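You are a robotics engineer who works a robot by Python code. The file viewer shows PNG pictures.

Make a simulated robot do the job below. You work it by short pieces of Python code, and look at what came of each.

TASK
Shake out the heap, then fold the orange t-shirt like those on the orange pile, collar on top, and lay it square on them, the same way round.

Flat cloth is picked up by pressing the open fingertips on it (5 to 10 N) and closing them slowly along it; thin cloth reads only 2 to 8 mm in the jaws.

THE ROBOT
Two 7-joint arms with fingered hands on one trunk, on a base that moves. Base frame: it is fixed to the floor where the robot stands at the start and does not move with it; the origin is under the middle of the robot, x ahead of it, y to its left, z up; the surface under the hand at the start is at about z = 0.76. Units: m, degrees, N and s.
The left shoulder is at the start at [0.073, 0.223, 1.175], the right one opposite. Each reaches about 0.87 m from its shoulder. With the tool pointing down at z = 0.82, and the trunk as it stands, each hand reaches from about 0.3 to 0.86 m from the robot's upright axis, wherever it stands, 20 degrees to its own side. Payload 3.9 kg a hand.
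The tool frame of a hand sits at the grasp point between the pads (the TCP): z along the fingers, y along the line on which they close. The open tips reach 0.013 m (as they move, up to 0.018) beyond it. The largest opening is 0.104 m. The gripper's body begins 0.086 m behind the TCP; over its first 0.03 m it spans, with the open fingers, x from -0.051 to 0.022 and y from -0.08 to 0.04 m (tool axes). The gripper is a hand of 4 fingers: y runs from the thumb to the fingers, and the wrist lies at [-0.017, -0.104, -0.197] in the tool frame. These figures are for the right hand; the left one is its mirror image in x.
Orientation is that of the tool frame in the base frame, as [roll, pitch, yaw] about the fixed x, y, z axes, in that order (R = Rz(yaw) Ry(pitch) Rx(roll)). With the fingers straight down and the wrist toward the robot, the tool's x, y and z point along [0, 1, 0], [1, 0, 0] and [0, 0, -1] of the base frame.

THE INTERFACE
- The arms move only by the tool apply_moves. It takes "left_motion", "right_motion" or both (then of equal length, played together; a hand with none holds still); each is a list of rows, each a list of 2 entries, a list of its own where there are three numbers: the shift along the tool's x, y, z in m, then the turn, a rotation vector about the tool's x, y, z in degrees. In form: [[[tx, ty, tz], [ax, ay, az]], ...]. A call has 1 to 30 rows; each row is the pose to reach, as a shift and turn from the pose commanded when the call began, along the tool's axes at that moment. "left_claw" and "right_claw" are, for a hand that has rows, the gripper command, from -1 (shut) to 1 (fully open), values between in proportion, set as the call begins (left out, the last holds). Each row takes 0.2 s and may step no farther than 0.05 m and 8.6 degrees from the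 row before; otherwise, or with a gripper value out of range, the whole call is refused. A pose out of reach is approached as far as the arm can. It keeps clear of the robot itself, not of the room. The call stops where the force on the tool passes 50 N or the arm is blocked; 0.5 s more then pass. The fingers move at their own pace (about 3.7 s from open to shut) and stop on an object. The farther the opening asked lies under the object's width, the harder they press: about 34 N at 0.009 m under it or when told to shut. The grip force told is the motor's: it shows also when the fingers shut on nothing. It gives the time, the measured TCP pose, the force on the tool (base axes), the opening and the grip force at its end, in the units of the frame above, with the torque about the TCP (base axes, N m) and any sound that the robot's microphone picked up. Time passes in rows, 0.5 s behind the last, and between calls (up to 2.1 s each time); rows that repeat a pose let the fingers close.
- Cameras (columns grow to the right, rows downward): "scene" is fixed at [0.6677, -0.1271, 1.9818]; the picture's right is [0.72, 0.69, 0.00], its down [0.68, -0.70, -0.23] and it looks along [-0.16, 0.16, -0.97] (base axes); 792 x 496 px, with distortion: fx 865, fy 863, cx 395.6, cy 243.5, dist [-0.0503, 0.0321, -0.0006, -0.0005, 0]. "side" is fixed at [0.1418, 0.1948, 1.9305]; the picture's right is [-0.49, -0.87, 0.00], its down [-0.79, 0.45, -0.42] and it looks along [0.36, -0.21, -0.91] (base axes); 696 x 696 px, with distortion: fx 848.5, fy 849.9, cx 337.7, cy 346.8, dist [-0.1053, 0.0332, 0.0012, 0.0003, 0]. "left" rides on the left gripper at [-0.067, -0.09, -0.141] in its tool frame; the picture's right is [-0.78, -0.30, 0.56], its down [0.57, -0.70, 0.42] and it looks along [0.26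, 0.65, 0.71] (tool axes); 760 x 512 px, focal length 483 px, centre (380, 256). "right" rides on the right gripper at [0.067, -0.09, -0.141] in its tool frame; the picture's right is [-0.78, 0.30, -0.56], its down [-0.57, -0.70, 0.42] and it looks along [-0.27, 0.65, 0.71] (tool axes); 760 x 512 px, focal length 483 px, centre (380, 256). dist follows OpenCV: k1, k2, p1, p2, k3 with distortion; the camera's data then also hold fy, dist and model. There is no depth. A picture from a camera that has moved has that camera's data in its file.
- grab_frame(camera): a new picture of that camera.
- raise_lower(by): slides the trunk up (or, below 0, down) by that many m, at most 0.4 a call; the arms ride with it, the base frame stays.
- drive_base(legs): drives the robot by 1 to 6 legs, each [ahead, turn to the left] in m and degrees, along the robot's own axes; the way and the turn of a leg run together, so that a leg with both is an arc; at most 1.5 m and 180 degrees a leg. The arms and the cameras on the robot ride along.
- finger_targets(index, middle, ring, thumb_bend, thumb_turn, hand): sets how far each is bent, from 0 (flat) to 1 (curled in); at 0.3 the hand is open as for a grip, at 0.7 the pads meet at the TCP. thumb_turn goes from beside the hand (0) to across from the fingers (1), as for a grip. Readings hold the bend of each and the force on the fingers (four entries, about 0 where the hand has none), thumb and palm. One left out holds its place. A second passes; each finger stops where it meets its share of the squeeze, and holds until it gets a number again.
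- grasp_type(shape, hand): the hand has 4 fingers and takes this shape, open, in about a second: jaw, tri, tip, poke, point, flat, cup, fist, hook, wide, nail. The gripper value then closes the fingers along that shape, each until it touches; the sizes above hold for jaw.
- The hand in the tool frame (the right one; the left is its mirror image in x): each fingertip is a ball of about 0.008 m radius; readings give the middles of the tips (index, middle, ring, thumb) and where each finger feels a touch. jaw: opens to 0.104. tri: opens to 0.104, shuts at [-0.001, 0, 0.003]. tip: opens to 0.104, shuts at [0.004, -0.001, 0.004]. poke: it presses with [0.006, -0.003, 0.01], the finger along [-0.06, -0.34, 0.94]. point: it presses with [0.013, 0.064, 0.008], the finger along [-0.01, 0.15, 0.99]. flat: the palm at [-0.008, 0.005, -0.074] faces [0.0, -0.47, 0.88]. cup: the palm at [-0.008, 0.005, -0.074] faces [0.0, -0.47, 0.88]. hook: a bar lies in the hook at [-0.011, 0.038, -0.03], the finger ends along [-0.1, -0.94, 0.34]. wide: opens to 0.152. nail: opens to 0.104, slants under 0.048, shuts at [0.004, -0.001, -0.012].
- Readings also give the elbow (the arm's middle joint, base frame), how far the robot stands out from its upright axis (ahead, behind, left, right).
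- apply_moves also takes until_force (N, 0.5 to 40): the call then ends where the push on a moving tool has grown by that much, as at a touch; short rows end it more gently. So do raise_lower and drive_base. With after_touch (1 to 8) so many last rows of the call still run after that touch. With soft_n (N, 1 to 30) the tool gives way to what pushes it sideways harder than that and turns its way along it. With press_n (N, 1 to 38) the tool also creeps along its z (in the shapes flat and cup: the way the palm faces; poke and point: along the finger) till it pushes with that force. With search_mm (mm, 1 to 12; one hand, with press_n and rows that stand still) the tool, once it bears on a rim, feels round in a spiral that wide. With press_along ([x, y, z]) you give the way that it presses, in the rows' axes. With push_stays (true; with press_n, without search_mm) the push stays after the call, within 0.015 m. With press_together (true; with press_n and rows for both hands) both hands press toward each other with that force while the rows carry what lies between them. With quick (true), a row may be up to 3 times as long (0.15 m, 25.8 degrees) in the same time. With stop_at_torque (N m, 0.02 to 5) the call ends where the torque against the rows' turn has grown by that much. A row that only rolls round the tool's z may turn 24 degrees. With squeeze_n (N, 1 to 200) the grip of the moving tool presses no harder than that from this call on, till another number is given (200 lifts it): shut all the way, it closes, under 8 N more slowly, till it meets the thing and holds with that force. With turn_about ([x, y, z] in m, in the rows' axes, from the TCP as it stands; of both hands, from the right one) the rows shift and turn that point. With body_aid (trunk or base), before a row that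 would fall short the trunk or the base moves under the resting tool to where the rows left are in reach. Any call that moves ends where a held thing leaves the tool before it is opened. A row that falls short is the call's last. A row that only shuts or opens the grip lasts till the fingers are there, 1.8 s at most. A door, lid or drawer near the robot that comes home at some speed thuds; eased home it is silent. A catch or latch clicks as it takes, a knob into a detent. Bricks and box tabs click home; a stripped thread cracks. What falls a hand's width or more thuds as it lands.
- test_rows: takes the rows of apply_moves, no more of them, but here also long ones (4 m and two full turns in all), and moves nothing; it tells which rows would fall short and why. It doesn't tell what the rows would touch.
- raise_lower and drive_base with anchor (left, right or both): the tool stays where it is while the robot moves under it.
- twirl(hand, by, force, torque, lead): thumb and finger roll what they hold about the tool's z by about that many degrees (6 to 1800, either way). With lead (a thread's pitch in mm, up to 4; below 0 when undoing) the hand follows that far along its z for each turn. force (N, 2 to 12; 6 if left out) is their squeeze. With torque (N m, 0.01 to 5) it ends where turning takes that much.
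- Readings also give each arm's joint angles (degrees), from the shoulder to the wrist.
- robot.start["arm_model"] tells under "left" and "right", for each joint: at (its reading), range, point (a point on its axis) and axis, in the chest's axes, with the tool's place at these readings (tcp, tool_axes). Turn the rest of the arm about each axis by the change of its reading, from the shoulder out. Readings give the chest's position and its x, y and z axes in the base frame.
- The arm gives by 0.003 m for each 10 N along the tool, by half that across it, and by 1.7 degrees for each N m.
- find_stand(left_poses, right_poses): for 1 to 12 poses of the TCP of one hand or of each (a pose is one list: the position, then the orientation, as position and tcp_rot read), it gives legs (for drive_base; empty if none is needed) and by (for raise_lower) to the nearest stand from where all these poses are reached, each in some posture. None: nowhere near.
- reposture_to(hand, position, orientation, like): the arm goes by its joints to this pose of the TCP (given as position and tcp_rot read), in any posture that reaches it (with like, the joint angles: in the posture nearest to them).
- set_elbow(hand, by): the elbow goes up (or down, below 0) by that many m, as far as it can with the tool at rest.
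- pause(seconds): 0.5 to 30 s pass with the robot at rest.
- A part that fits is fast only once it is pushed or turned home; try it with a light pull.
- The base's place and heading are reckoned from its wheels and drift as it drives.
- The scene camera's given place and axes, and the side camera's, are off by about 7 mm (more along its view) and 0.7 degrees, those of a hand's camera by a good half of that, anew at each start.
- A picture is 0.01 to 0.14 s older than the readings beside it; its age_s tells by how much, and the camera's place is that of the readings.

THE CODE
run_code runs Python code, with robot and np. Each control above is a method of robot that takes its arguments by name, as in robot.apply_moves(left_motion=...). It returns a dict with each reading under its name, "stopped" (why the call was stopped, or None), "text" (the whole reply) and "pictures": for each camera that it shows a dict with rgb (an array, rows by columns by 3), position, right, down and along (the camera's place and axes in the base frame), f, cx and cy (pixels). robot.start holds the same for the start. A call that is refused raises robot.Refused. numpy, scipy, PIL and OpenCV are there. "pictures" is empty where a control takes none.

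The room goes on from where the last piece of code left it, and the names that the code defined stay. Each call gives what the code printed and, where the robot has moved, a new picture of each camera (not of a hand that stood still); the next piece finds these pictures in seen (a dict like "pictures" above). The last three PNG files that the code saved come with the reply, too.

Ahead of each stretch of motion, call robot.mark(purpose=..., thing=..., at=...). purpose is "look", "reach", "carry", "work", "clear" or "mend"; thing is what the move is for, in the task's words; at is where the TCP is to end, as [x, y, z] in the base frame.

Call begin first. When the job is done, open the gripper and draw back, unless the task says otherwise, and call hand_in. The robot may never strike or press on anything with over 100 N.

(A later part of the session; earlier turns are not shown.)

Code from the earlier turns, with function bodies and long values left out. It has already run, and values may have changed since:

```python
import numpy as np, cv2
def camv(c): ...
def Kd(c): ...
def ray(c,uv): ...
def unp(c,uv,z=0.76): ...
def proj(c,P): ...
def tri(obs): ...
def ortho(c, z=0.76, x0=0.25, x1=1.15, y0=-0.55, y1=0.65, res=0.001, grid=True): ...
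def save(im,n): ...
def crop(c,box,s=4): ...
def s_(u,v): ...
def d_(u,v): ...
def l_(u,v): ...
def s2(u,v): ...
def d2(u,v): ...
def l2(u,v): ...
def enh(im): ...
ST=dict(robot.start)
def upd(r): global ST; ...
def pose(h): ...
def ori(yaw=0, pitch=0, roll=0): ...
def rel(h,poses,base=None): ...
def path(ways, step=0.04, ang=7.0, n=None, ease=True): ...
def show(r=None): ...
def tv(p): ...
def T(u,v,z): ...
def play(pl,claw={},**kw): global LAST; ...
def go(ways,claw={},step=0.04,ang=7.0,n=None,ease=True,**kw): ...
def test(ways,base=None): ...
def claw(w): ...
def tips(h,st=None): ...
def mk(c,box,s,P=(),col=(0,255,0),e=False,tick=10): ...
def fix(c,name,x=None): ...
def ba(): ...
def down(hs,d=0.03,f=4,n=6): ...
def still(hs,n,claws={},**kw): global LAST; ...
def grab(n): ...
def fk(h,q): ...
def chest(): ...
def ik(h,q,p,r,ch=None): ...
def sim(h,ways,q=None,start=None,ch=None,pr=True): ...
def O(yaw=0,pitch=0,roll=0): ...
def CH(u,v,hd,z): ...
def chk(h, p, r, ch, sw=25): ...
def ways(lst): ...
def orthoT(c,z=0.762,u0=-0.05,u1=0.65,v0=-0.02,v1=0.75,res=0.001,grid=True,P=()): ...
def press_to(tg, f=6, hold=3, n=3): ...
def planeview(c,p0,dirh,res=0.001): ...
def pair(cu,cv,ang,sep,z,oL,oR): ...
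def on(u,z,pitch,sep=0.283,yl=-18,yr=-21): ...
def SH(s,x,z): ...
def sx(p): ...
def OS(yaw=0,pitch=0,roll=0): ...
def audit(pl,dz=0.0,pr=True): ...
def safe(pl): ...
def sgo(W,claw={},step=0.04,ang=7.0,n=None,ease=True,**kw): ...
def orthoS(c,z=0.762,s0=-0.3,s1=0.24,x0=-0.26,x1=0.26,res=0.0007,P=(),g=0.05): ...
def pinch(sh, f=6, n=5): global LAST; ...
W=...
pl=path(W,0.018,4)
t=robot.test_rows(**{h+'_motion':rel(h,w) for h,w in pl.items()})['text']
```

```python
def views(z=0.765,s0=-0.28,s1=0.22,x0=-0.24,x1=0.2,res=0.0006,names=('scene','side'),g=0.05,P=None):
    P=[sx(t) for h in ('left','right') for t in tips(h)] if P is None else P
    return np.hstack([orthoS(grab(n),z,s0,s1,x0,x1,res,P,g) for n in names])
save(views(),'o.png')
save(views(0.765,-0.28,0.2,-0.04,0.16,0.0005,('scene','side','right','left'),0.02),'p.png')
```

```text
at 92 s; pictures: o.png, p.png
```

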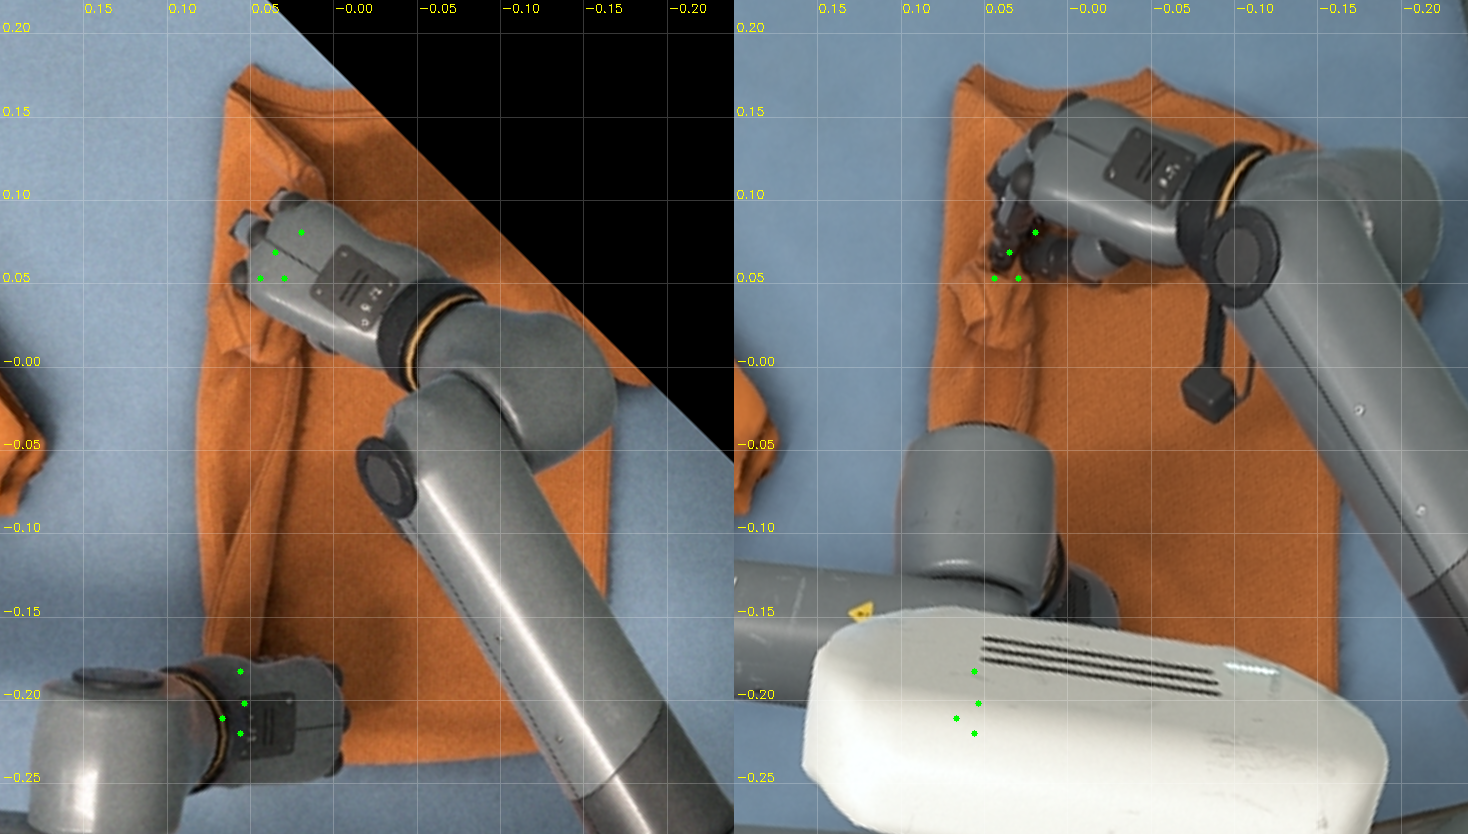

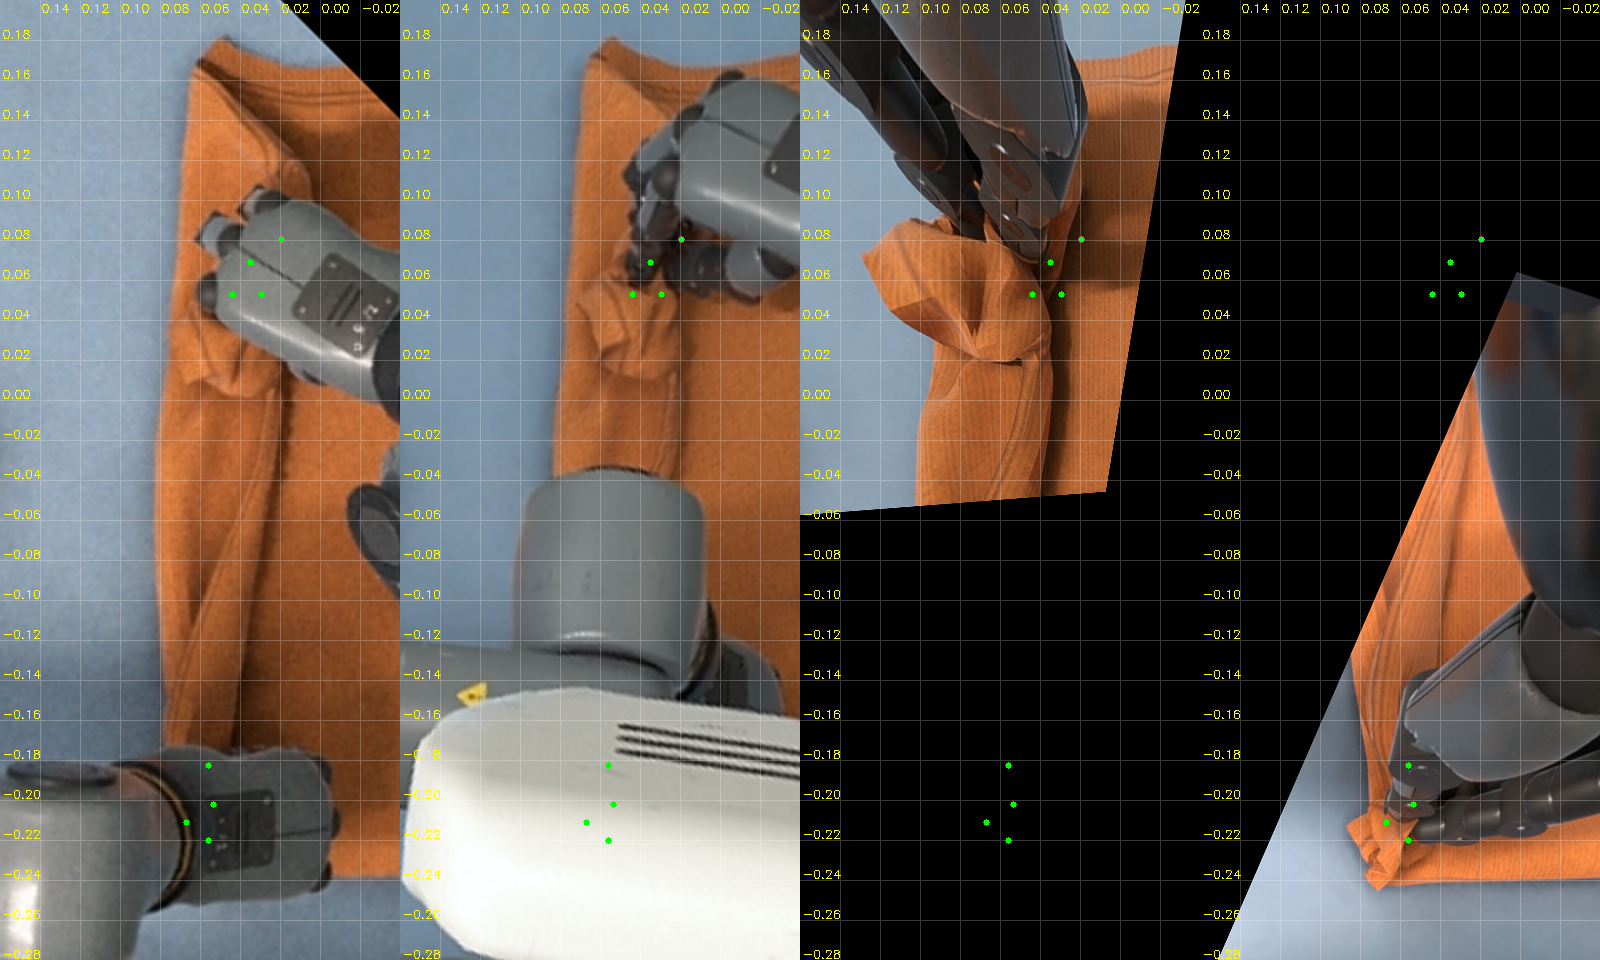

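```python
W={'right':[(SH(0.057,0.046,0.822),OS(72,14)),(SH(0.058,0.056,0.808),OS(82,11)),(SH(0.058,0.052,0.793),OS(86,10))],
   'left':[(SH(-0.213,0.064,0.796),OS(-90,-19)),(SH(-0.213,0.071,0.789),OS(-90,-18)),(SH(-0.213,0.068,0.781),OS(-90,-18))]}
pl=path(W,0.015,5); audit(pl)
t=robot.test_rows(**{h+'_motion':rel(h,w) for h,w in pl.items()})['text']; print(t[:60])
```

```text
right rows 8 margins [ 92.  45. 107.  58.  77.  51. 103.] err 0.0 elbow-wall 0.127 wrist-wall 0.176 elbow z 1.011 end q [ 43.  22. -40.  62.  87. -64. -69.]
left rows 8 margins [105.  57.  66.  24. 121.  46. 167.] err 0.0 elbow-wall 0.761 wrist-wall 0.413 elbow z 1.051 end q [ 39.  36. -81. 118.  42. -66.   3.]
arm gap 0.088 ok False
every row is in reach
left fingertips at the last pose, as n
at 92 s; pictures: scene, side
```

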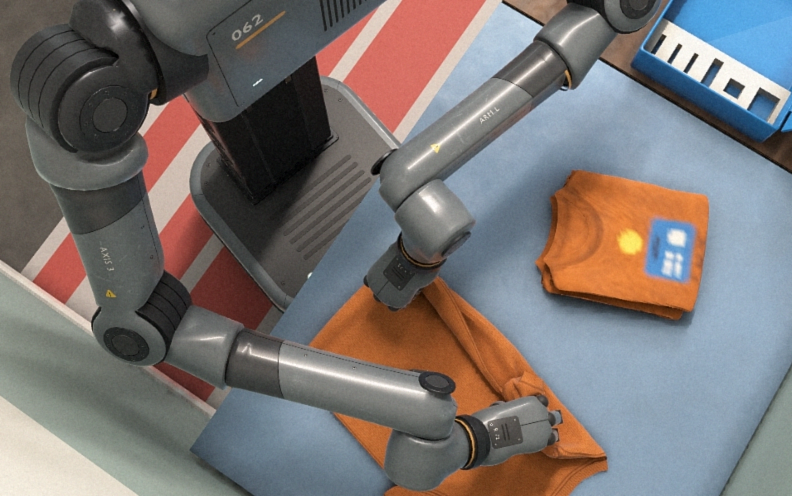

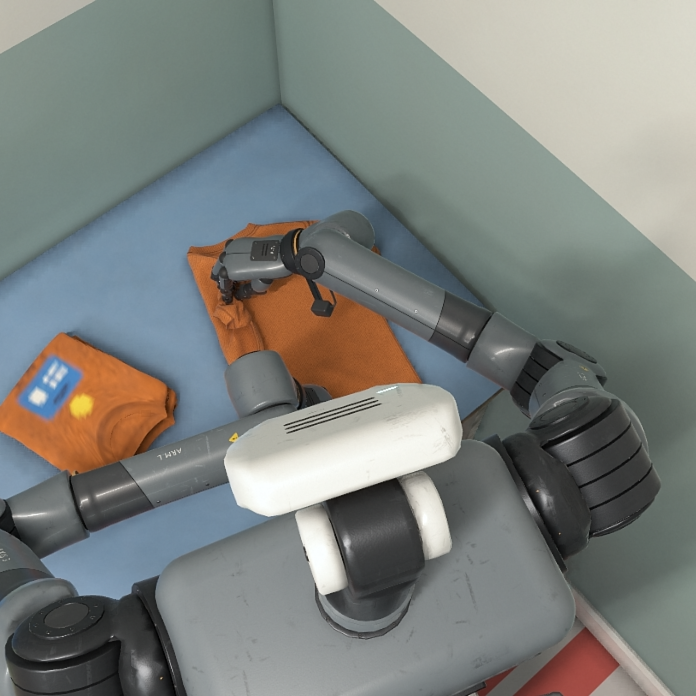

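```python
W['left']=[(SH(-0.213,0.064,0.796),OS(-90,-17)),(SH(-0.213,0.071,0.789),OS(-90,-14)),(SH(-0.213,0.068,0.781),OS(-90,-12))]
r=play(path(W,0.015,5)); show(r)
save(views(0.765,-0.28,0.2,-0.04,0.16,0.0005,('scene','side'),0.02),'p.png')
```

```text
t 94.6 stopped None
  left [0.4994, 0.077, 0.7819] [-167.6, 0.1, -2.2] F [0.4, 0.3, 1.8] w 0.0 g 34.2 elb [0.4559, 0.477, 1.0509] q [36.4, 39.6, -79.8, 120.1, 41.1, -59.9, 1.0] wall 0.797
  right [0.769, 0.0512, 0.7934] [169.8, 0.1, 174.1] F [0.2, 0.0, 1.0] w 0.0 g 33.9 elb [0.4411, -0.1771, 1.0531] q [42.9, 22.2, -39.0, 62.5, 86.8, -64.5, -69.5] wall 0.157
at 95 s; pictures: scene, right, left, side, p.png
```

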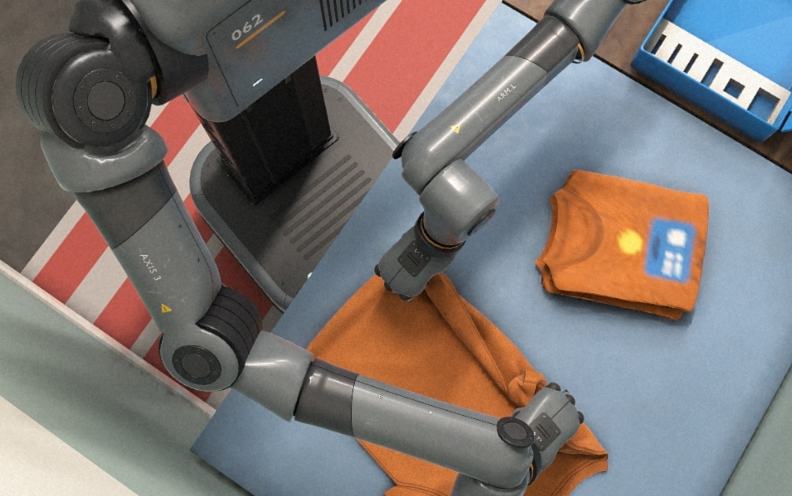

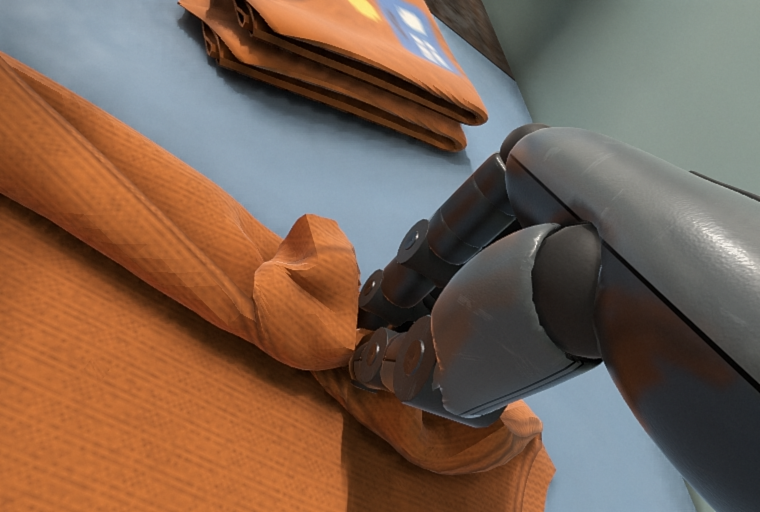

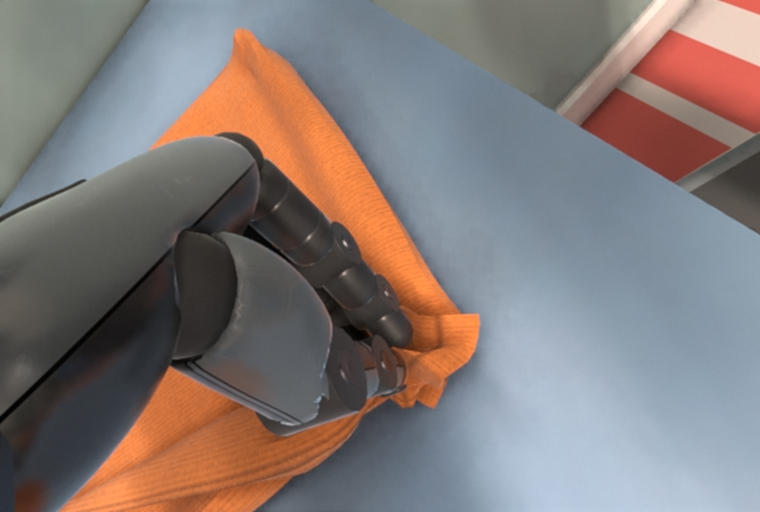

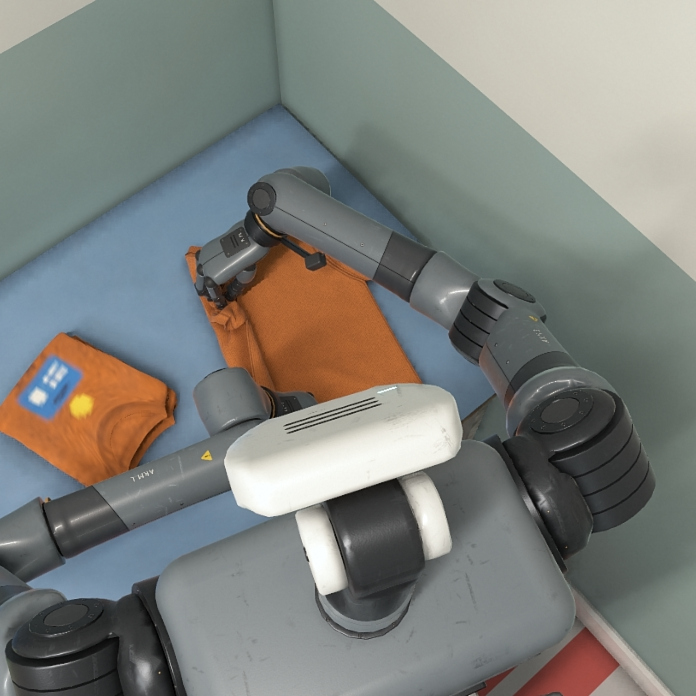

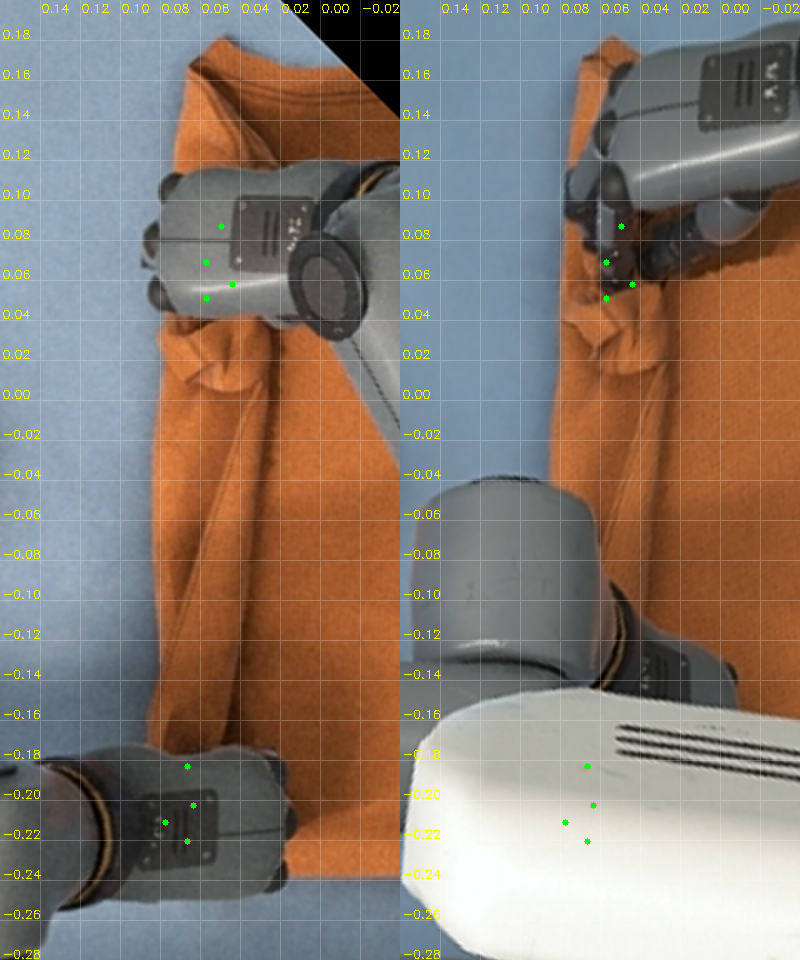

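```python
for yaw in (-60,-75,-90):
    print(yaw)
    sim('right',[(SH(0.058,0.0,0.83),OS(70,5)),(SH(0.06,-0.10,0.85),OS(0)),(SH(0.06,-0.185,0.785),OS(yaw)),(SH(0.06,-0.10,0.85),OS(yaw,10)),(SH(0.06,-0.01,0.80),OS(yaw,15))])
sim('left',[(SH(-0.213,0.02,0.80),OS(-90,8)),(SH(-0.2,-0.14,0.77),OS(-90)),(SH(-0.2,-0.05,0.79),OS(-90,30))]);
```

```text
-60
right [ 0.768 -0.     0.83 ] q [ 36.  33. -39.  82.  75. -60. -44.] err 0.0 elb [ 0.405 -0.232  1.051] wall elb 0.11 wrist 0.159
right [ 0.766 -0.1    0.85 ] q [ 20.  31. -32.  98.  15. -67.  38.] err 0.0 elb [ 0.336 -0.232  1.004] wall elb 0.096 wrist 0.179
right [ 0.763 -0.185  0.785] q [ 23.  16. -27.  74. -12. -84.  86.] err 0.0 elb [ 0.359 -0.165  0.986] wall elb 0.129 wrist 0.184
right [ 0.766 -0.1    0.85 ] q [ 27.  10. -35.  78. -23. -96.  91.] err 0.0 elb [ 0.375 -0.13   0.987] wall elb 0.187 wrist 0.298
right [ 0.769 -0.01   0.8  ] q [ 32.  -1. -44.  58. -28. -94. 105.] err 0.0 elb [ 0.393 -0.067  0.997] wall elb 0.221 wrist 0.4
-75
right [ 0.768 -0.     0.83 ] q [ 36.  33. -39.  82.  75. -60. -44.] err 0.0 elb [ 0.405 -0.232  1.051] wall elb 0.11 wrist 0.159
right [ 0.766 -0.1    0.85 ] q [ 20.  31. -32.  98.  15. -67.  38.] err 0.0 elb [ 0.336 -0.232  1.004] wall elb 0.096 wrist 0.179
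right [ 0.763 -0.185  0.785] q [ 28.  12. -25.  66. -14. -91.  97.] err 0.0 elb [ 0.382 -0.142  0.993] wall elb 0.132 wrist 0.193
right [ 0.766 -0.1    0.85 ] q [  32.    5.  -33.   68.  -24. -104.  102.] err 0.0 elb [ 0.401 -0.102  1.001] wall elb 0.206 wrist 0.308
right [ 0.769 -0.01   0.8  ] q [  41.   -8.  -40.   43.  -24. -100.  116.] err 0.0 elb [ 0.421 -0.029  1.027] wall elb 0.244 wrist 0.411
-90
right [ 0.768 -0.     0.83 ] q [ 36.  33. -39.  82.  75. -60. -44.] err 0.0 elb [ 0.405 -0.232  1.051] wall elb 0.11 wrist 0.159
right [ 0.766 -0.1    0.85 ] q [ 20.  31. -32.  98.  15. -67.  38.] err 0.0 elb [ 0.336 -0.232  1.004] wall elb 0.096 wrist 0.179
right [ 0.763 -0.185  0.785] q [ 33.   8. -22.  57. -15. -97. 109.] err 0.0 elb [ 0.407 -0.121  1.008] wall elb 0.134 wrist 0.195
right [ 0.766 -0.1    0.85 ] q [  39.    0.  -28.   56.  -22. -110.  113.] err 0.0 elb [ 0.428 -0.076  1.024] wall elb 0.222 wrist 0.31
right [ 0.769 -0.01   0.8  ] q [ 60. -16. -50.  11.   4. -97. 132.] err 0.0 elb [0.458 0.029 1.098] wall elb 0.266 wrist 0.412
left [0.498 0.03  0.8  ] q [ 30.  42. -76. 120.  42. -40.  -6.] err 0.0 elb [0.43  0.494 1.041] wall elb 0.8 wrist 0.474
left [ 0.505 -0.131  0.77 ] q [ 41.   7. -80.  87.  40. -48.   0.] err 0.0 elb [0.459 0.314 1.017] wall elb 0.636 wrist 0.289
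left [ 0.508 -0.041  0.79 ] q [ 35.  36. -84. 107.  58.  -8. -20.] err 0.0 elb [0.45  0.464 1.038] wall elb 0.655 wrist 0.459
at 95 s; pictures: none, as the robot has not moved
```

```python
def lower_elbow_sim(h,by):
    q=np.array(ST[h+'_joint angles'],float); tp0,tr0,pts,_=fk(h,q); z0=pts[3][2]; cp,cr=chest()
    for it in range(400):
        tp,tr,pts,axs=fk(h,q); J=np.vstack([np.cross(axs,tp-pts).T,axs.T]); nv=np.linalg.svd(J)[2][-1]
        dz=fk(h,q+nv*0.5)[2][3][2]-pts[3][2]
        if abs(pts[3][2]-z0)>=abs(by) or abs(dz)<1e-5: break
        q=q+nv*0.5*np.sign(dz*by); q,_,_=ik(h,q,cr.apply(tp0)+cp,cr*tr0)
    return q
for by in (-0.03,-0.045):
    q=lower_elbow_sim('right',by); print(by,q.round(0))
    sim('right',[(SH(0.058,0.005,0.803),OS(86,8)),(SH(0.07,-0.02,0.84),OS(65,3)),(SH(0.085,-0.10,0.85),OS(0)),(SH(0.06,-0.185,0.785),OS(-75)),(SH(0.06,-0.10,0.85),OS(-75,5)),(SH(0.06,-0.01,0.80),OS(-80,8))],q=q)
```

```text
-0.03 [ 37.   9. -17.  61.  65. -77. -73.]
right [0.768 0.005 0.803] q [ 37.  13. -15.  63.  65. -80. -73.] err 0.0 elb [ 0.421 -0.147  1.024] wall elb 0.191 wrist 0.145
right [ 0.779 -0.021  0.84 ] q [ 30.  14. -14.  80.  51. -77. -48.] err 0.0 elb [ 0.392 -0.158  1.004] wall elb 0.185 wrist 0.147
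right [ 0.791 -0.101  0.85 ] q [ 20.   5. -11.  89.   1. -70.  14.] err 0.0 elb [ 0.347 -0.117  0.971] wall elb 0.187 wrist 0.173
right [ 0.763 -0.185  0.785] q [ 27.  -5.  -0.  62. -40. -83.  85.] err 0.0 elb [ 0.38  -0.069  0.989] wall elb 0.242 wrist 0.193
right [ 0.766 -0.1    0.85 ] q [ 29. -12.  -7.  66. -48. -94.  88.] err 0.0 elb [ 0.384 -0.029  0.999] wall elb 0.279 wrist 0.293
right [ 0.769 -0.01   0.8  ] q [ 40. -19.  -9.  39. -48. -94. 110.] err 0.0 elb [0.413 0.01  1.035] wall elb 0.317 wrist 0.391
-0.045 [ 37.   2.  -6.  59.  53. -82. -77.]
right [0.768 0.005 0.803] q [ 36.   5.  -4.  62.  54. -86. -77.] err 0.0 elb [ 0.421 -0.115  1.018] wall elb 0.222 wrist 0.145
right [ 0.779 -0.021  0.84 ] q [ 30.   4.  -3.  78.  40. -83. -54.] err 0.0 elb [ 0.393 -0.113  0.997] wall elb 0.223 wrist 0.147
right [ 0.791 -0.101  0.85 ] q [ 21.  -7.  -0.  87.  -8. -70.   4.] err 0.0 elb [ 0.351 -0.064  0.974] wall elb 0.233 wrist 0.173
right [ 0.763 -0.185  0.785] q [ 29. -12.  11.  60. -50. -79.  81.] err 0.0 elb [ 0.383 -0.039  0.996] wall elb 0.293 wrist 0.193
right [ 0.766 -0.1    0.85 ] q [ 30. -20.   4.  64. -59. -89.  85.] err 0.0 elb [0.381 0.003 1.008] wall elb 0.308 wrist 0.293
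right [ 0.769 -0.01   0.8  ] q [ 40. -23.   2.  38. -59. -91. 109.] err 0.001 elb [0.41  0.024 1.04 ] wall elb 0.347 wrist 0.391
at 95 s; pictures: none, as the robot has not moved
```

```python
robot.mark(purpose='clear',thing='folded left side of the orange t-shirt',at=list(SH(0.058,0.0,0.83)))
r=upd(robot.set_elbow(hand='right',by=-0.02)); show(r)
pl={'left':[(SH(-0.213,0.068-0.003*i,0.782),OS(-90,-12+2*i)) for i in range(1,6)]+[(SH(-0.212,0.040,0.785),OS(-90,2)),(SH(-0.211,0.022,0.790),OS(-90,6)),(SH(-0.209,0.002,0.803),OS(-90,6)),(SH(-0.207,-0.02,0.82),OS(-90,4)),(SH(-0.206,-0.04,0.828),OS(-90,2))],
    'right':[(SH(0.058,0.052-0.003*i,0.794),OS(86,10)) for i in range(1,6)]+[(SH(0.054,0.024,0.797),OS(86,9)),(SH(0.050,0.006,0.803),OS(85,7)),(SH(0.052,-0.008,0.818),OS(80,5)),(SH(0.06,-0.015,0.836),OS(73,3)),(SH(0.068,-0.02,0.845),OS(66,2))]}
if safe(pl):
    r=play(pl,claw={'left':claw(0.026),'right':claw(0.026)}); show(r)
    save(views(),'o.png')
```

```text
t 95.7 stopped None
  left [0.4995, 0.0772, 0.7818] [-167.6, 0.1, -2.2] F [0.5, 0.2, 1.9] w 0.0 g 34.1 elb [0.4559, 0.477, 1.0509] q [36.4, 39.6, -79.8, 120.1, 41.1, -59.9, 1.0] wall 0.797
  right [0.7692, 0.0511, 0.7926] [169.9, 0.0, 174.0] F [-0.2, 0.1, 1.1] w 0.0 g 33.6 elb [0.433, -0.1569, 1.037] q [40.0, 17.0, -29.9, 61.7, 77.8, -69.7, -70.5] wall 0.178
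left rows 10 margins [ 97.  52.  68.  23. 122.  58. 167.] err 0.0 elbow-wall 0.745 wrist-wall 0.394 elbow z 1.033 end q [ 38.  29. -76. 115.  41. -52.   2.]
right rows 10 margins [100.  40. 117.  60.  86.  43. 101.] err 0.0 elbow-wall 0.132 wrist-wall 0.146 elbow z 1.032 end q [ 34.  27. -29.  82.  64. -68. -41.]
arm gap 0.105 ok False
at 96 s; pictures: scene, side
```

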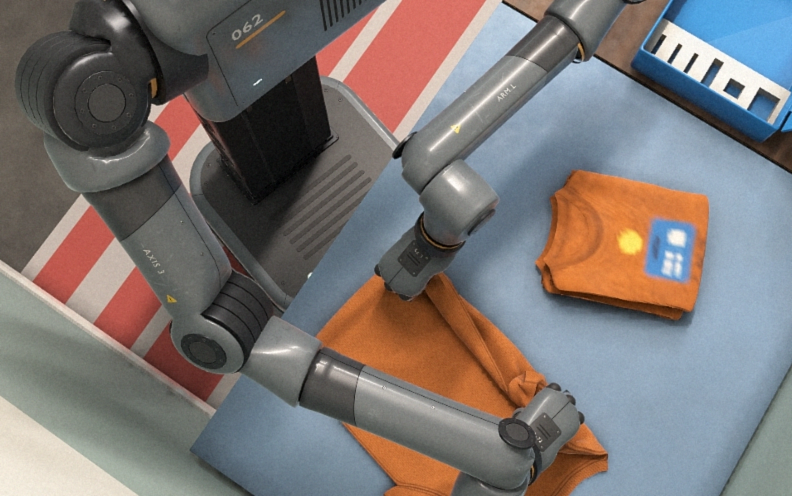

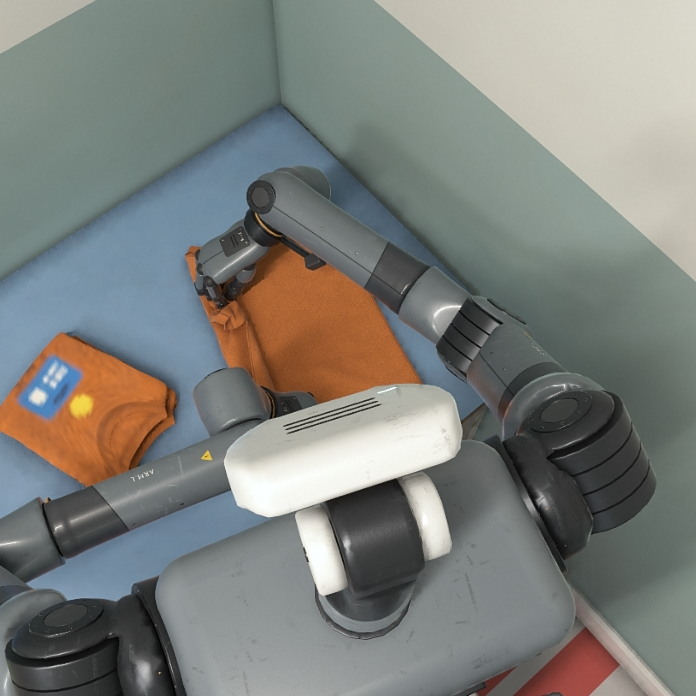

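```python
import inspect
WALL=0.118
_audit=audit
def safe(pl):
    import io,contextlib
    b=io.StringIO()
    with contextlib.redirect_stdout(b): _audit(pl)
    s=b.getvalue(); print(s.rsplit(' ok',1)[0])
    import re
    for ln in s.splitlines():
        if 'margins' in ln:
            mm=np.array(re.search(r'margins \[([^\]]*)\]',ln).group(1).split(),float)
            e,mw,mr=[float(re.search(k+r' ([-\d.e]+)',ln).group(1)) for k in ('err','elbow-wall','wrist-wall')]
            if mm.min()<4 or e>0.001 or mw<WALL or mr<0.115: return False
    if len(next(iter(pl.values())))<=30:
        t=robot.test_rows(**{h+'_motion':rel(h,w) for h,w in pl.items()})['text']
        if not t.startswith('every row is in reach'): print(t); return False
    return True
sim('right',[pl['right'][6],pl['right'][-1],(SH(0.10,-0.09,0.85),OS(0)),(SH(0.06,-0.185,0.785),OS(-75)),(SH(0.06,-0.10,0.85),OS(-75,5)),(SH(0.06,-0.01,0.80),OS(-80,8))])
if safe(pl):
    r=play(pl,claw={'left':claw(0.026),'right':claw(0.026)}); show(r)
    save(views(),'o.png')
```

```text
right [0.76  0.006 0.803] q [ 37.  23. -29.  69.  77. -72. -67.] err 0.0 elb [ 0.418 -0.187  1.035] wall elb 0.152 wrist 0.151
right [ 0.777 -0.021  0.845] q [ 33.  27. -28.  82.  64. -69. -41.] err 0.0 elb [ 0.4   -0.209  1.032] wall elb 0.133 wrist 0.149
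right [ 0.806 -0.092  0.85 ] q [ 24.  19. -25.  87.  11. -67.  28.] err 0.0 elb [ 0.365 -0.178  0.993] wall elb 0.132 wrist 0.18
right [ 0.763 -0.185  0.785] q [ 27.   5. -16.  64. -24. -89.  92.] err 0.0 elb [ 0.379 -0.114  0.988] wall elb 0.178 wrist 0.193
right [ 0.766 -0.1    0.85 ] q [  30.   -1.  -21.   68.  -31. -101.   95.] err 0.0 elb [ 0.392 -0.076  0.996] wall elb 0.234 wrist 0.293
right [ 0.769 -0.01   0.8  ] q [ 40. -12. -25.  42. -31. -99. 114.] err 0.0 elb [ 0.42  -0.014  1.03 ] wall elb 0.271 wrist 0.391
left rows 10 margins [ 97.  52.  68.  23. 122.  58. 167.] err 0.0 elbow-wall 0.745 wrist-wall 0.394 elbow z 1.033 end q [ 38.  29. -76. 115.  41. -52.   2.]
right rows 10 margins [100.  40. 117.  60.  86.  43. 101.] err 0.0 elbow-wall 0.132 wrist-wall 0.146 elbow z 1.032 end q [ 34.  27. -29.  82.  64. -68. -41.]
arm gap 0.105
t 98.7 stopped None
  left [0.5023, -0.0308, 0.8276] [177.7, 0.2, -2.2] F [-0.1, -0.3, 0.7] w 0.0277 g 0.0 elb [0.4641, 0.4261, 1.0319] q [37.7, 28.9, -76.0, 114.9, 41.4, -52.2, 1.9] wall 0.746
  right [0.7774, -0.02, 0.845] [177.9, 0.1, 154.0] F [-0.2, 0.1, 0.1] w 0.0262 g 0.2 elb [0.4001, -0.2089, 1.0311] q [33.3, 26.8, -28.1, 82.3, 63.8, -68.7, -41.1] wall 0.134
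at 99 s; pictures: scene, right, left, side, o.png
```

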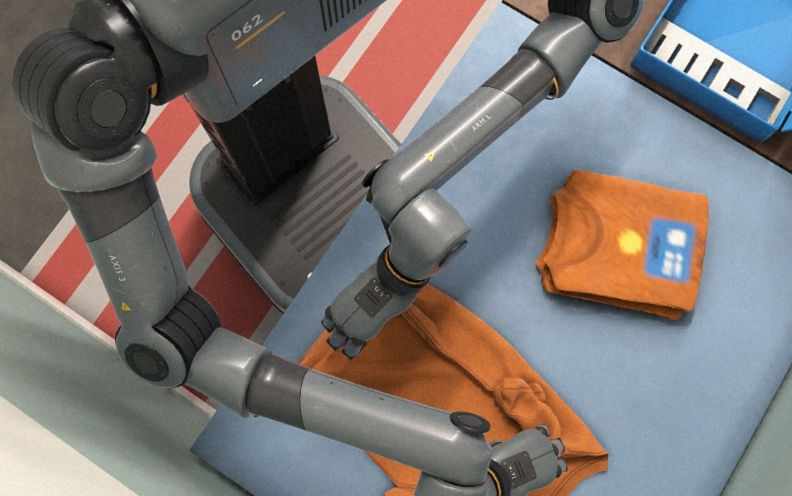

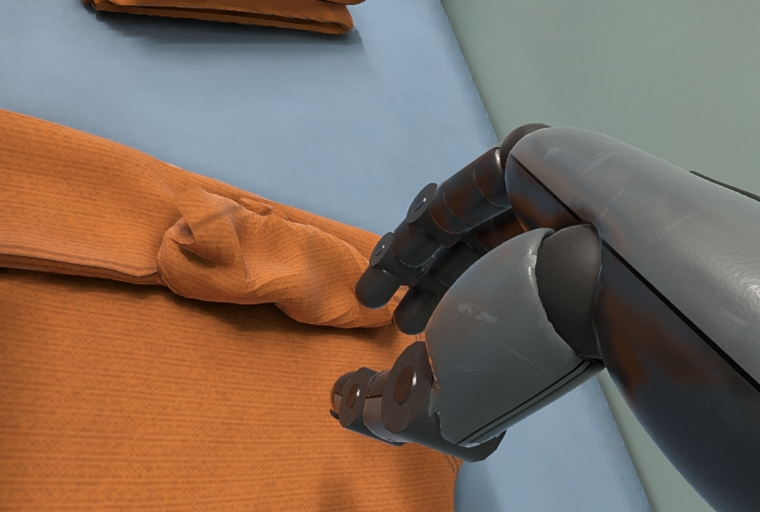

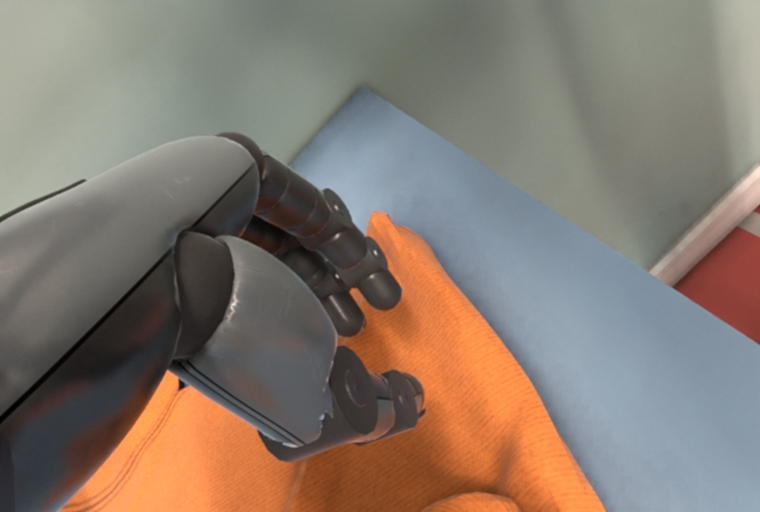

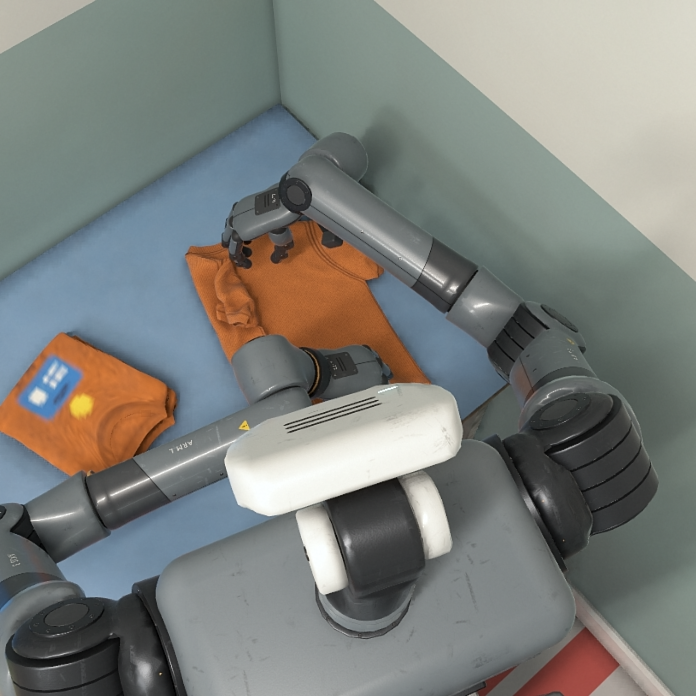

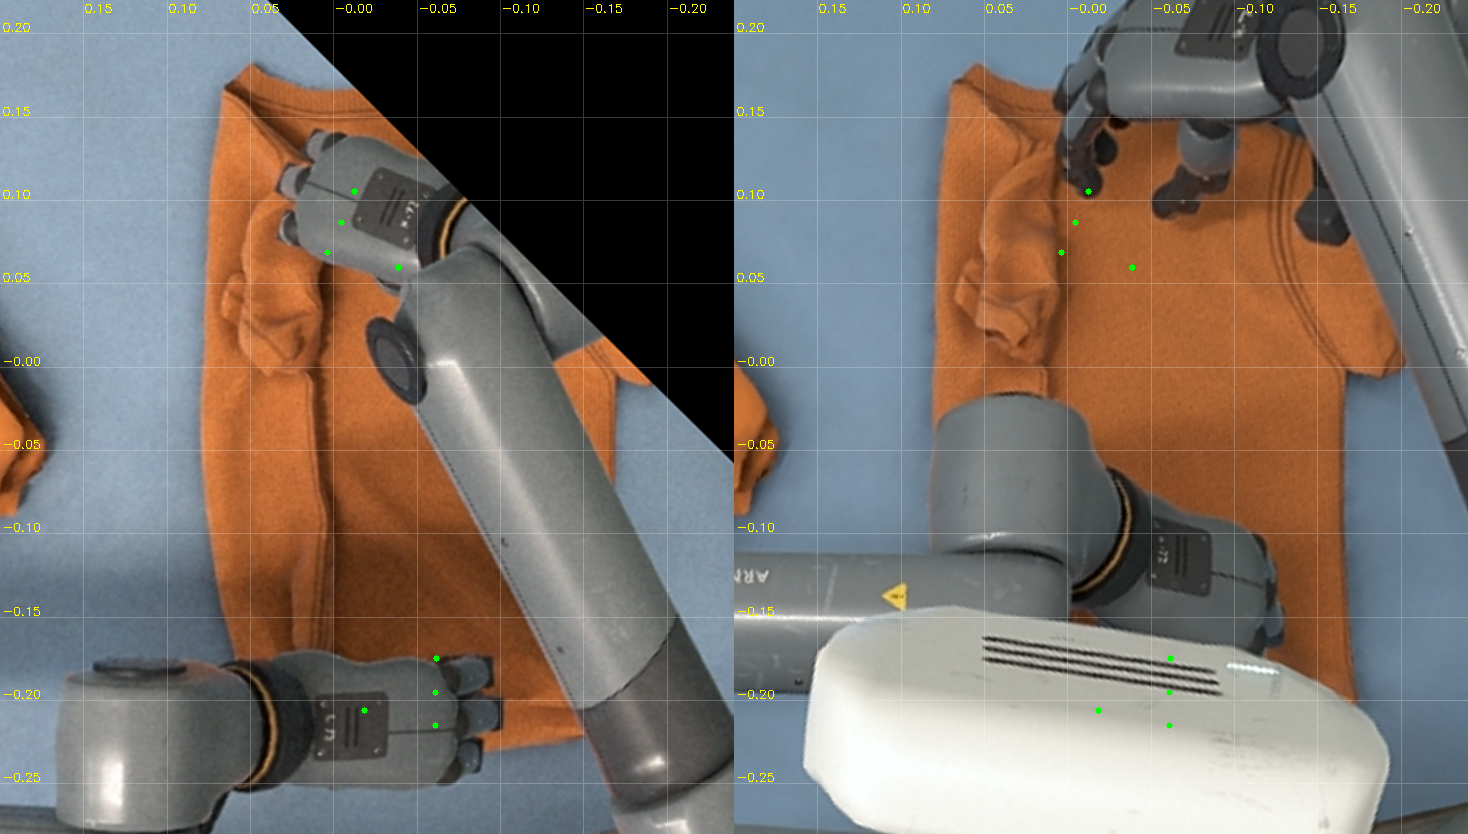

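```python
W={'right':[(SH(0.10,-0.09,0.85),OS(0)),(SH(0.075,-0.155,0.84),OS(-45)),(SH(0.06,-0.183,0.815),OS(-75))],
   'left':[(SH(-0.203,-0.09,0.83),OS(-90)),(SH(-0.199,-0.135,0.823),OS(-90)),(SH(-0.197,-0.157,0.81),OS(-90))]}
robot.mark(purpose='reach',thing='right sleeve and right side edge of the orange t-shirt',at=list(SH(0.06,-0.183,0.78)))
r=sgo(W,ang=7.8)
save(views(),'o.png')
```

```text
right rows 21 margins [ 88.  29. 119.  56. 103.  22.  82.] err 0.0 elbow-wall 0.134 wrist-wall 0.15 elbow z 0.98 end q [ 27.   6. -16.  69. -23. -93.  90.]
left rows 21 margins [104.  28.  69.  29. 122.  60. 167.] err 0.0001 elbow-wall 0.622 wrist-wall 0.272 elbow z 1.031 end q [ 46.   5. -78.  89.  42. -52.   3.]
arm gap -0.063
t 101.8 stopped stopped in row 6 (right hand): the arm was blocked; the commanded pose is now the measured one
  left [0.5025, -0.0501, 0.8291] [178.6, 0.0, -2.2] F [0.3, 0.2, 0.3] w 0.0277 g 0.1 elb [0.4699, 0.4051, 1.0299] q [39.4, 24.8, -76.4, 111.8, 41.1, -53.8, 3.1] wall 0.724
  right [0.7979, -0.0472, 0.8502] [178.8, -0.3, 125.7] F [0.3, 0.3, 0.3] w 0.0262 g 0.1 elb [0.3978, -0.2641, 1.071] q [37.3, 41.5, -46.6, 89.4, 54.1, -50.0, 2.3] wall 0.08
at 102 s; pictures: scene, right, left, side, o.png
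```

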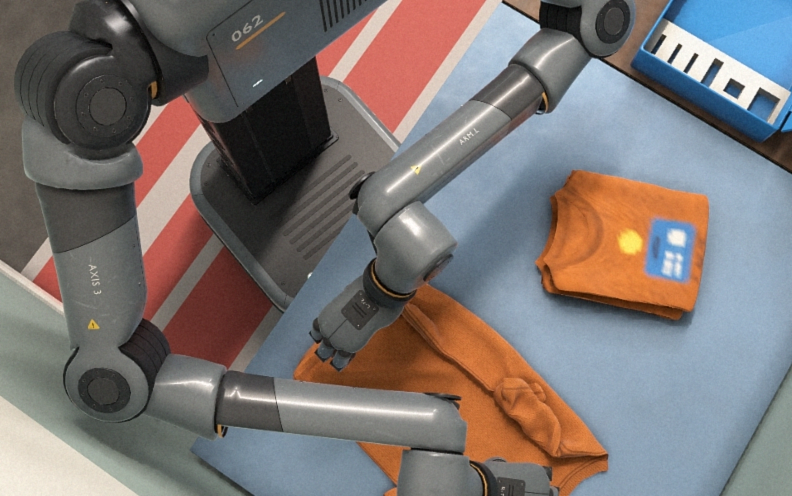

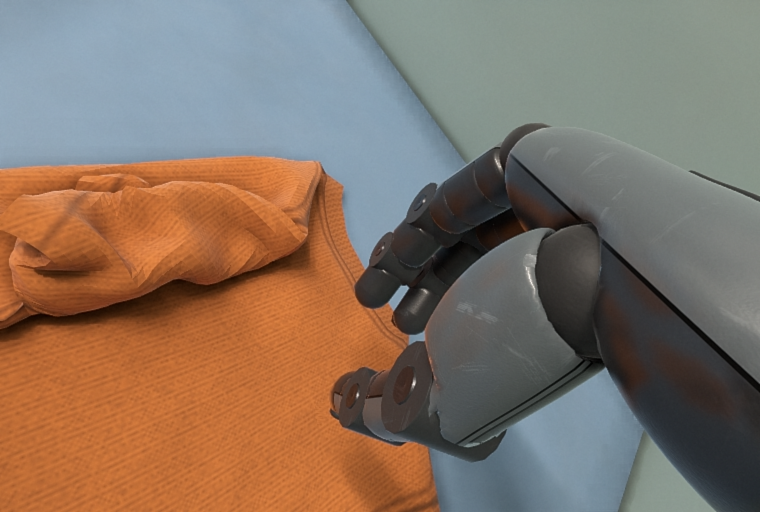

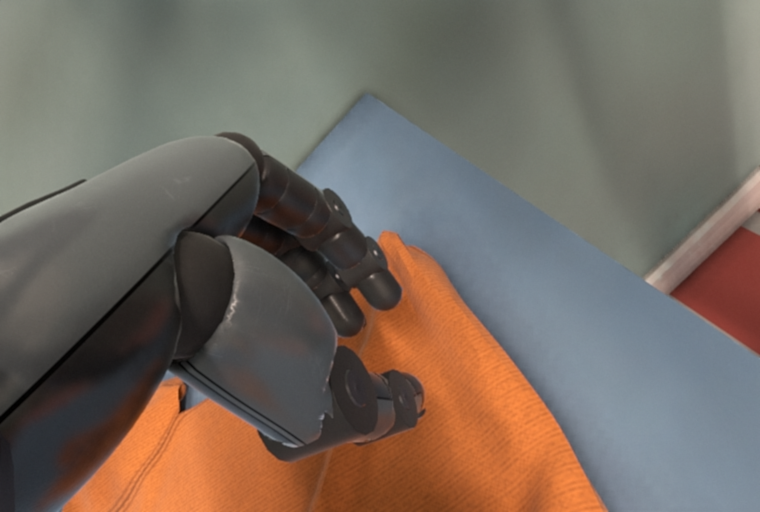

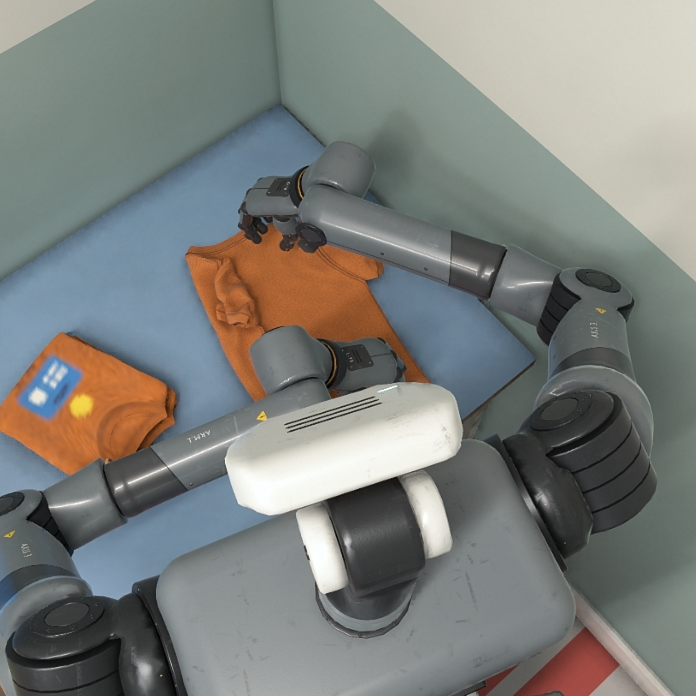

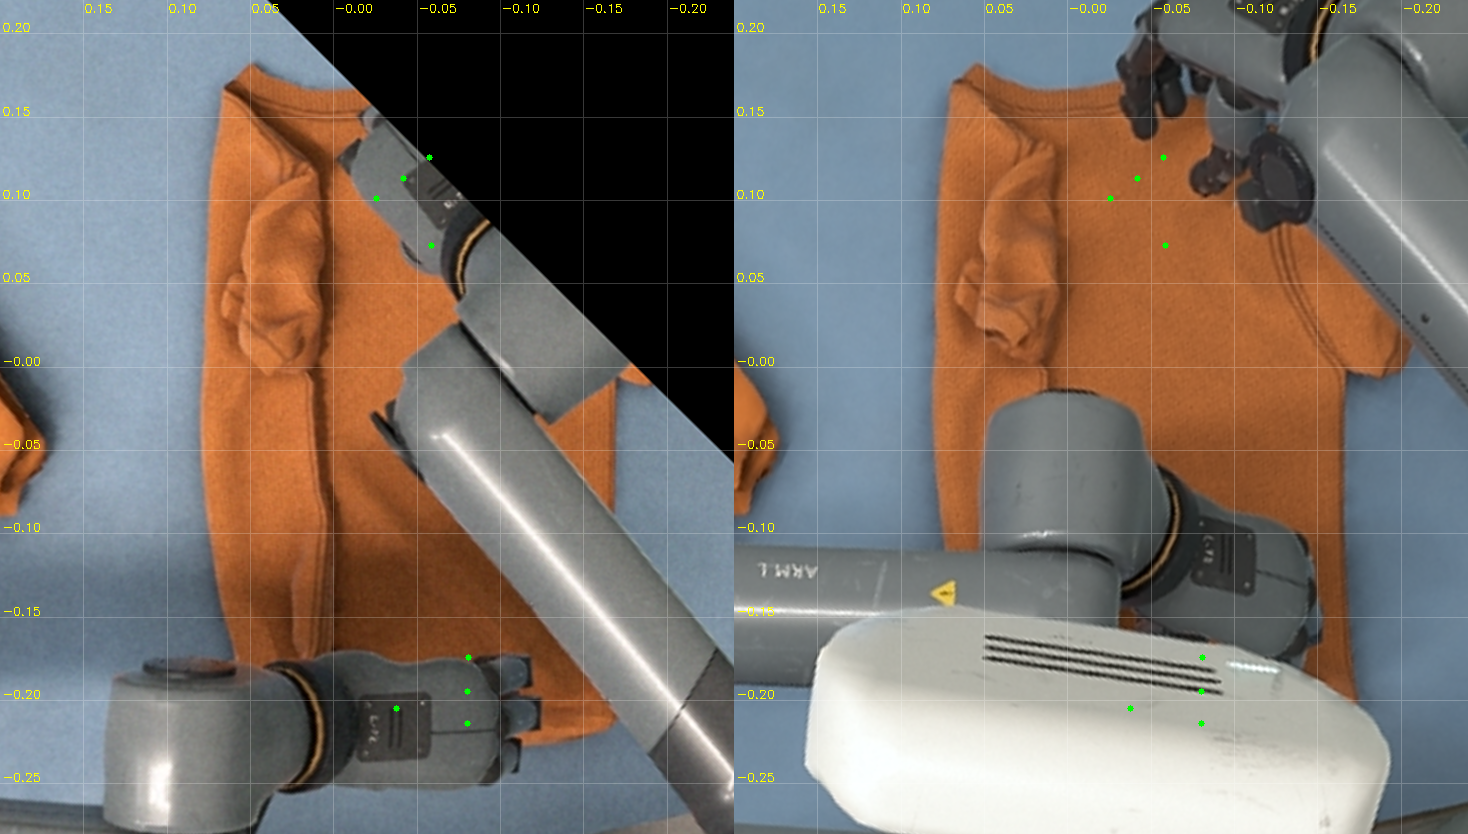

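```python
def safe(pl,gap=0.07):
    import io,contextlib,re
    b=io.StringIO()
    with contextlib.redirect_stdout(b): _audit(pl)
    s=b.getvalue(); print(s.rsplit(' ok',1)[0])
    if float(re.search(r'arm gap ([-\d.e]+)',s).group(1))<gap: return False
    for ln in s.splitlines():
        if 'margins' in ln:
            mm=np.array(re.search(r'margins \[([^\]]*)\]',ln).group(1).split(),float)
            e,mw,mr=[float(re.search(k+r' ([-\d.e]+)',ln).group(1)) for k in ('err','elbow-wall','wrist-wall')]
            if mm.min()<6 or e>0.001 or mw<0.14 or mr<0.125: return False
    if len(next(iter(pl.values())))<=30:
        t=robot.test_rows(**{h+'_motion':rel(h,w) for h,w in pl.items()})['text']
        if not t.startswith('every row is in reach'): print(t); return False
    return True
sv=list(ST['right_joint angles'])
for by in (-0.04,-0.06,-0.08):
    q=lower_elbow_sim('right',by); ST['right_joint angles']=list(q); print(by); _audit({'right':[pose('right')]}); ST['right_joint angles']=sv
```

```text
-0.04
right rows 1 margins [ 97.  54. 114.  56. 117.  56. 166.] err 0.0 elbow-wall 0.117 wrist-wall 0.157 elbow z 1.031 end q [ 31.  31. -33.  88.  47. -59.  -6.]
arm gap 0.091 ok False
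-0.06
right rows 1 margins [ 94.  47. 121.  57. 122.  51. 161.] err 0.0 elbow-wall 0.146 wrist-wall 0.157 elbow z 1.011 end q [ 28.  24. -26.  87.  42. -64. -11.]
arm gap 0.074 ok True
-0.08
right rows 1 margins [ 92.  36. 133.  59. 131.  45. 152.] err 0.0 elbow-wall 0.195 wrist-wall 0.157 elbow z 0.991 end q [ 26.  13. -14.  85.  33. -70. -20.]
arm gap 0.045 ok True
at 102 s; pictures: none, as the robot has not moved
```

```python
robot.mark(purpose='mend',thing='right elbow, off the wall',at=list(ST['right_position']))
r=upd(robot.set_elbow(hand='right',by=-0.06)); show(r)
W={'left':[(SH(-0.19,0.05,0.85),OS(-80)),(T(0.17,0.53,0.86),OS(-50))]}
pl=path(W); audit(pl)
```

```text
t 102.9 stopped None
  left [0.5027, -0.05, 0.8291] [178.6, 0.0, -2.2] F [0.0, 0.1, 0.1] w 0.0277 g 0.0 elb [0.4699, 0.4051, 1.0299] q [39.5, 24.9, -76.3, 111.9, 41.1, -53.9, 3.1] wall 0.724
  right [0.7979, -0.0467, 0.8501] [179.0, -0.5, 125.8] F [0.3, 0.0, -0.2] w 0.0262 g 0.1 elb [0.3799, -0.204, 1.012] q [28.4, 24.9, -26.2, 87.1, 42.5, -63.5, -10.9] wall 0.142
left rows 9 margins [ 72.  51.  72.   2. 124.  60. 141.] err 0.0 elbow-wall 0.743 wrist-wall 0.392 elbow z 1.032 end q [  6.  72. -53. 142.  23. -46.  31.]
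arm gap 0.087 ok False
at 103 s; pictures: scene, side
```

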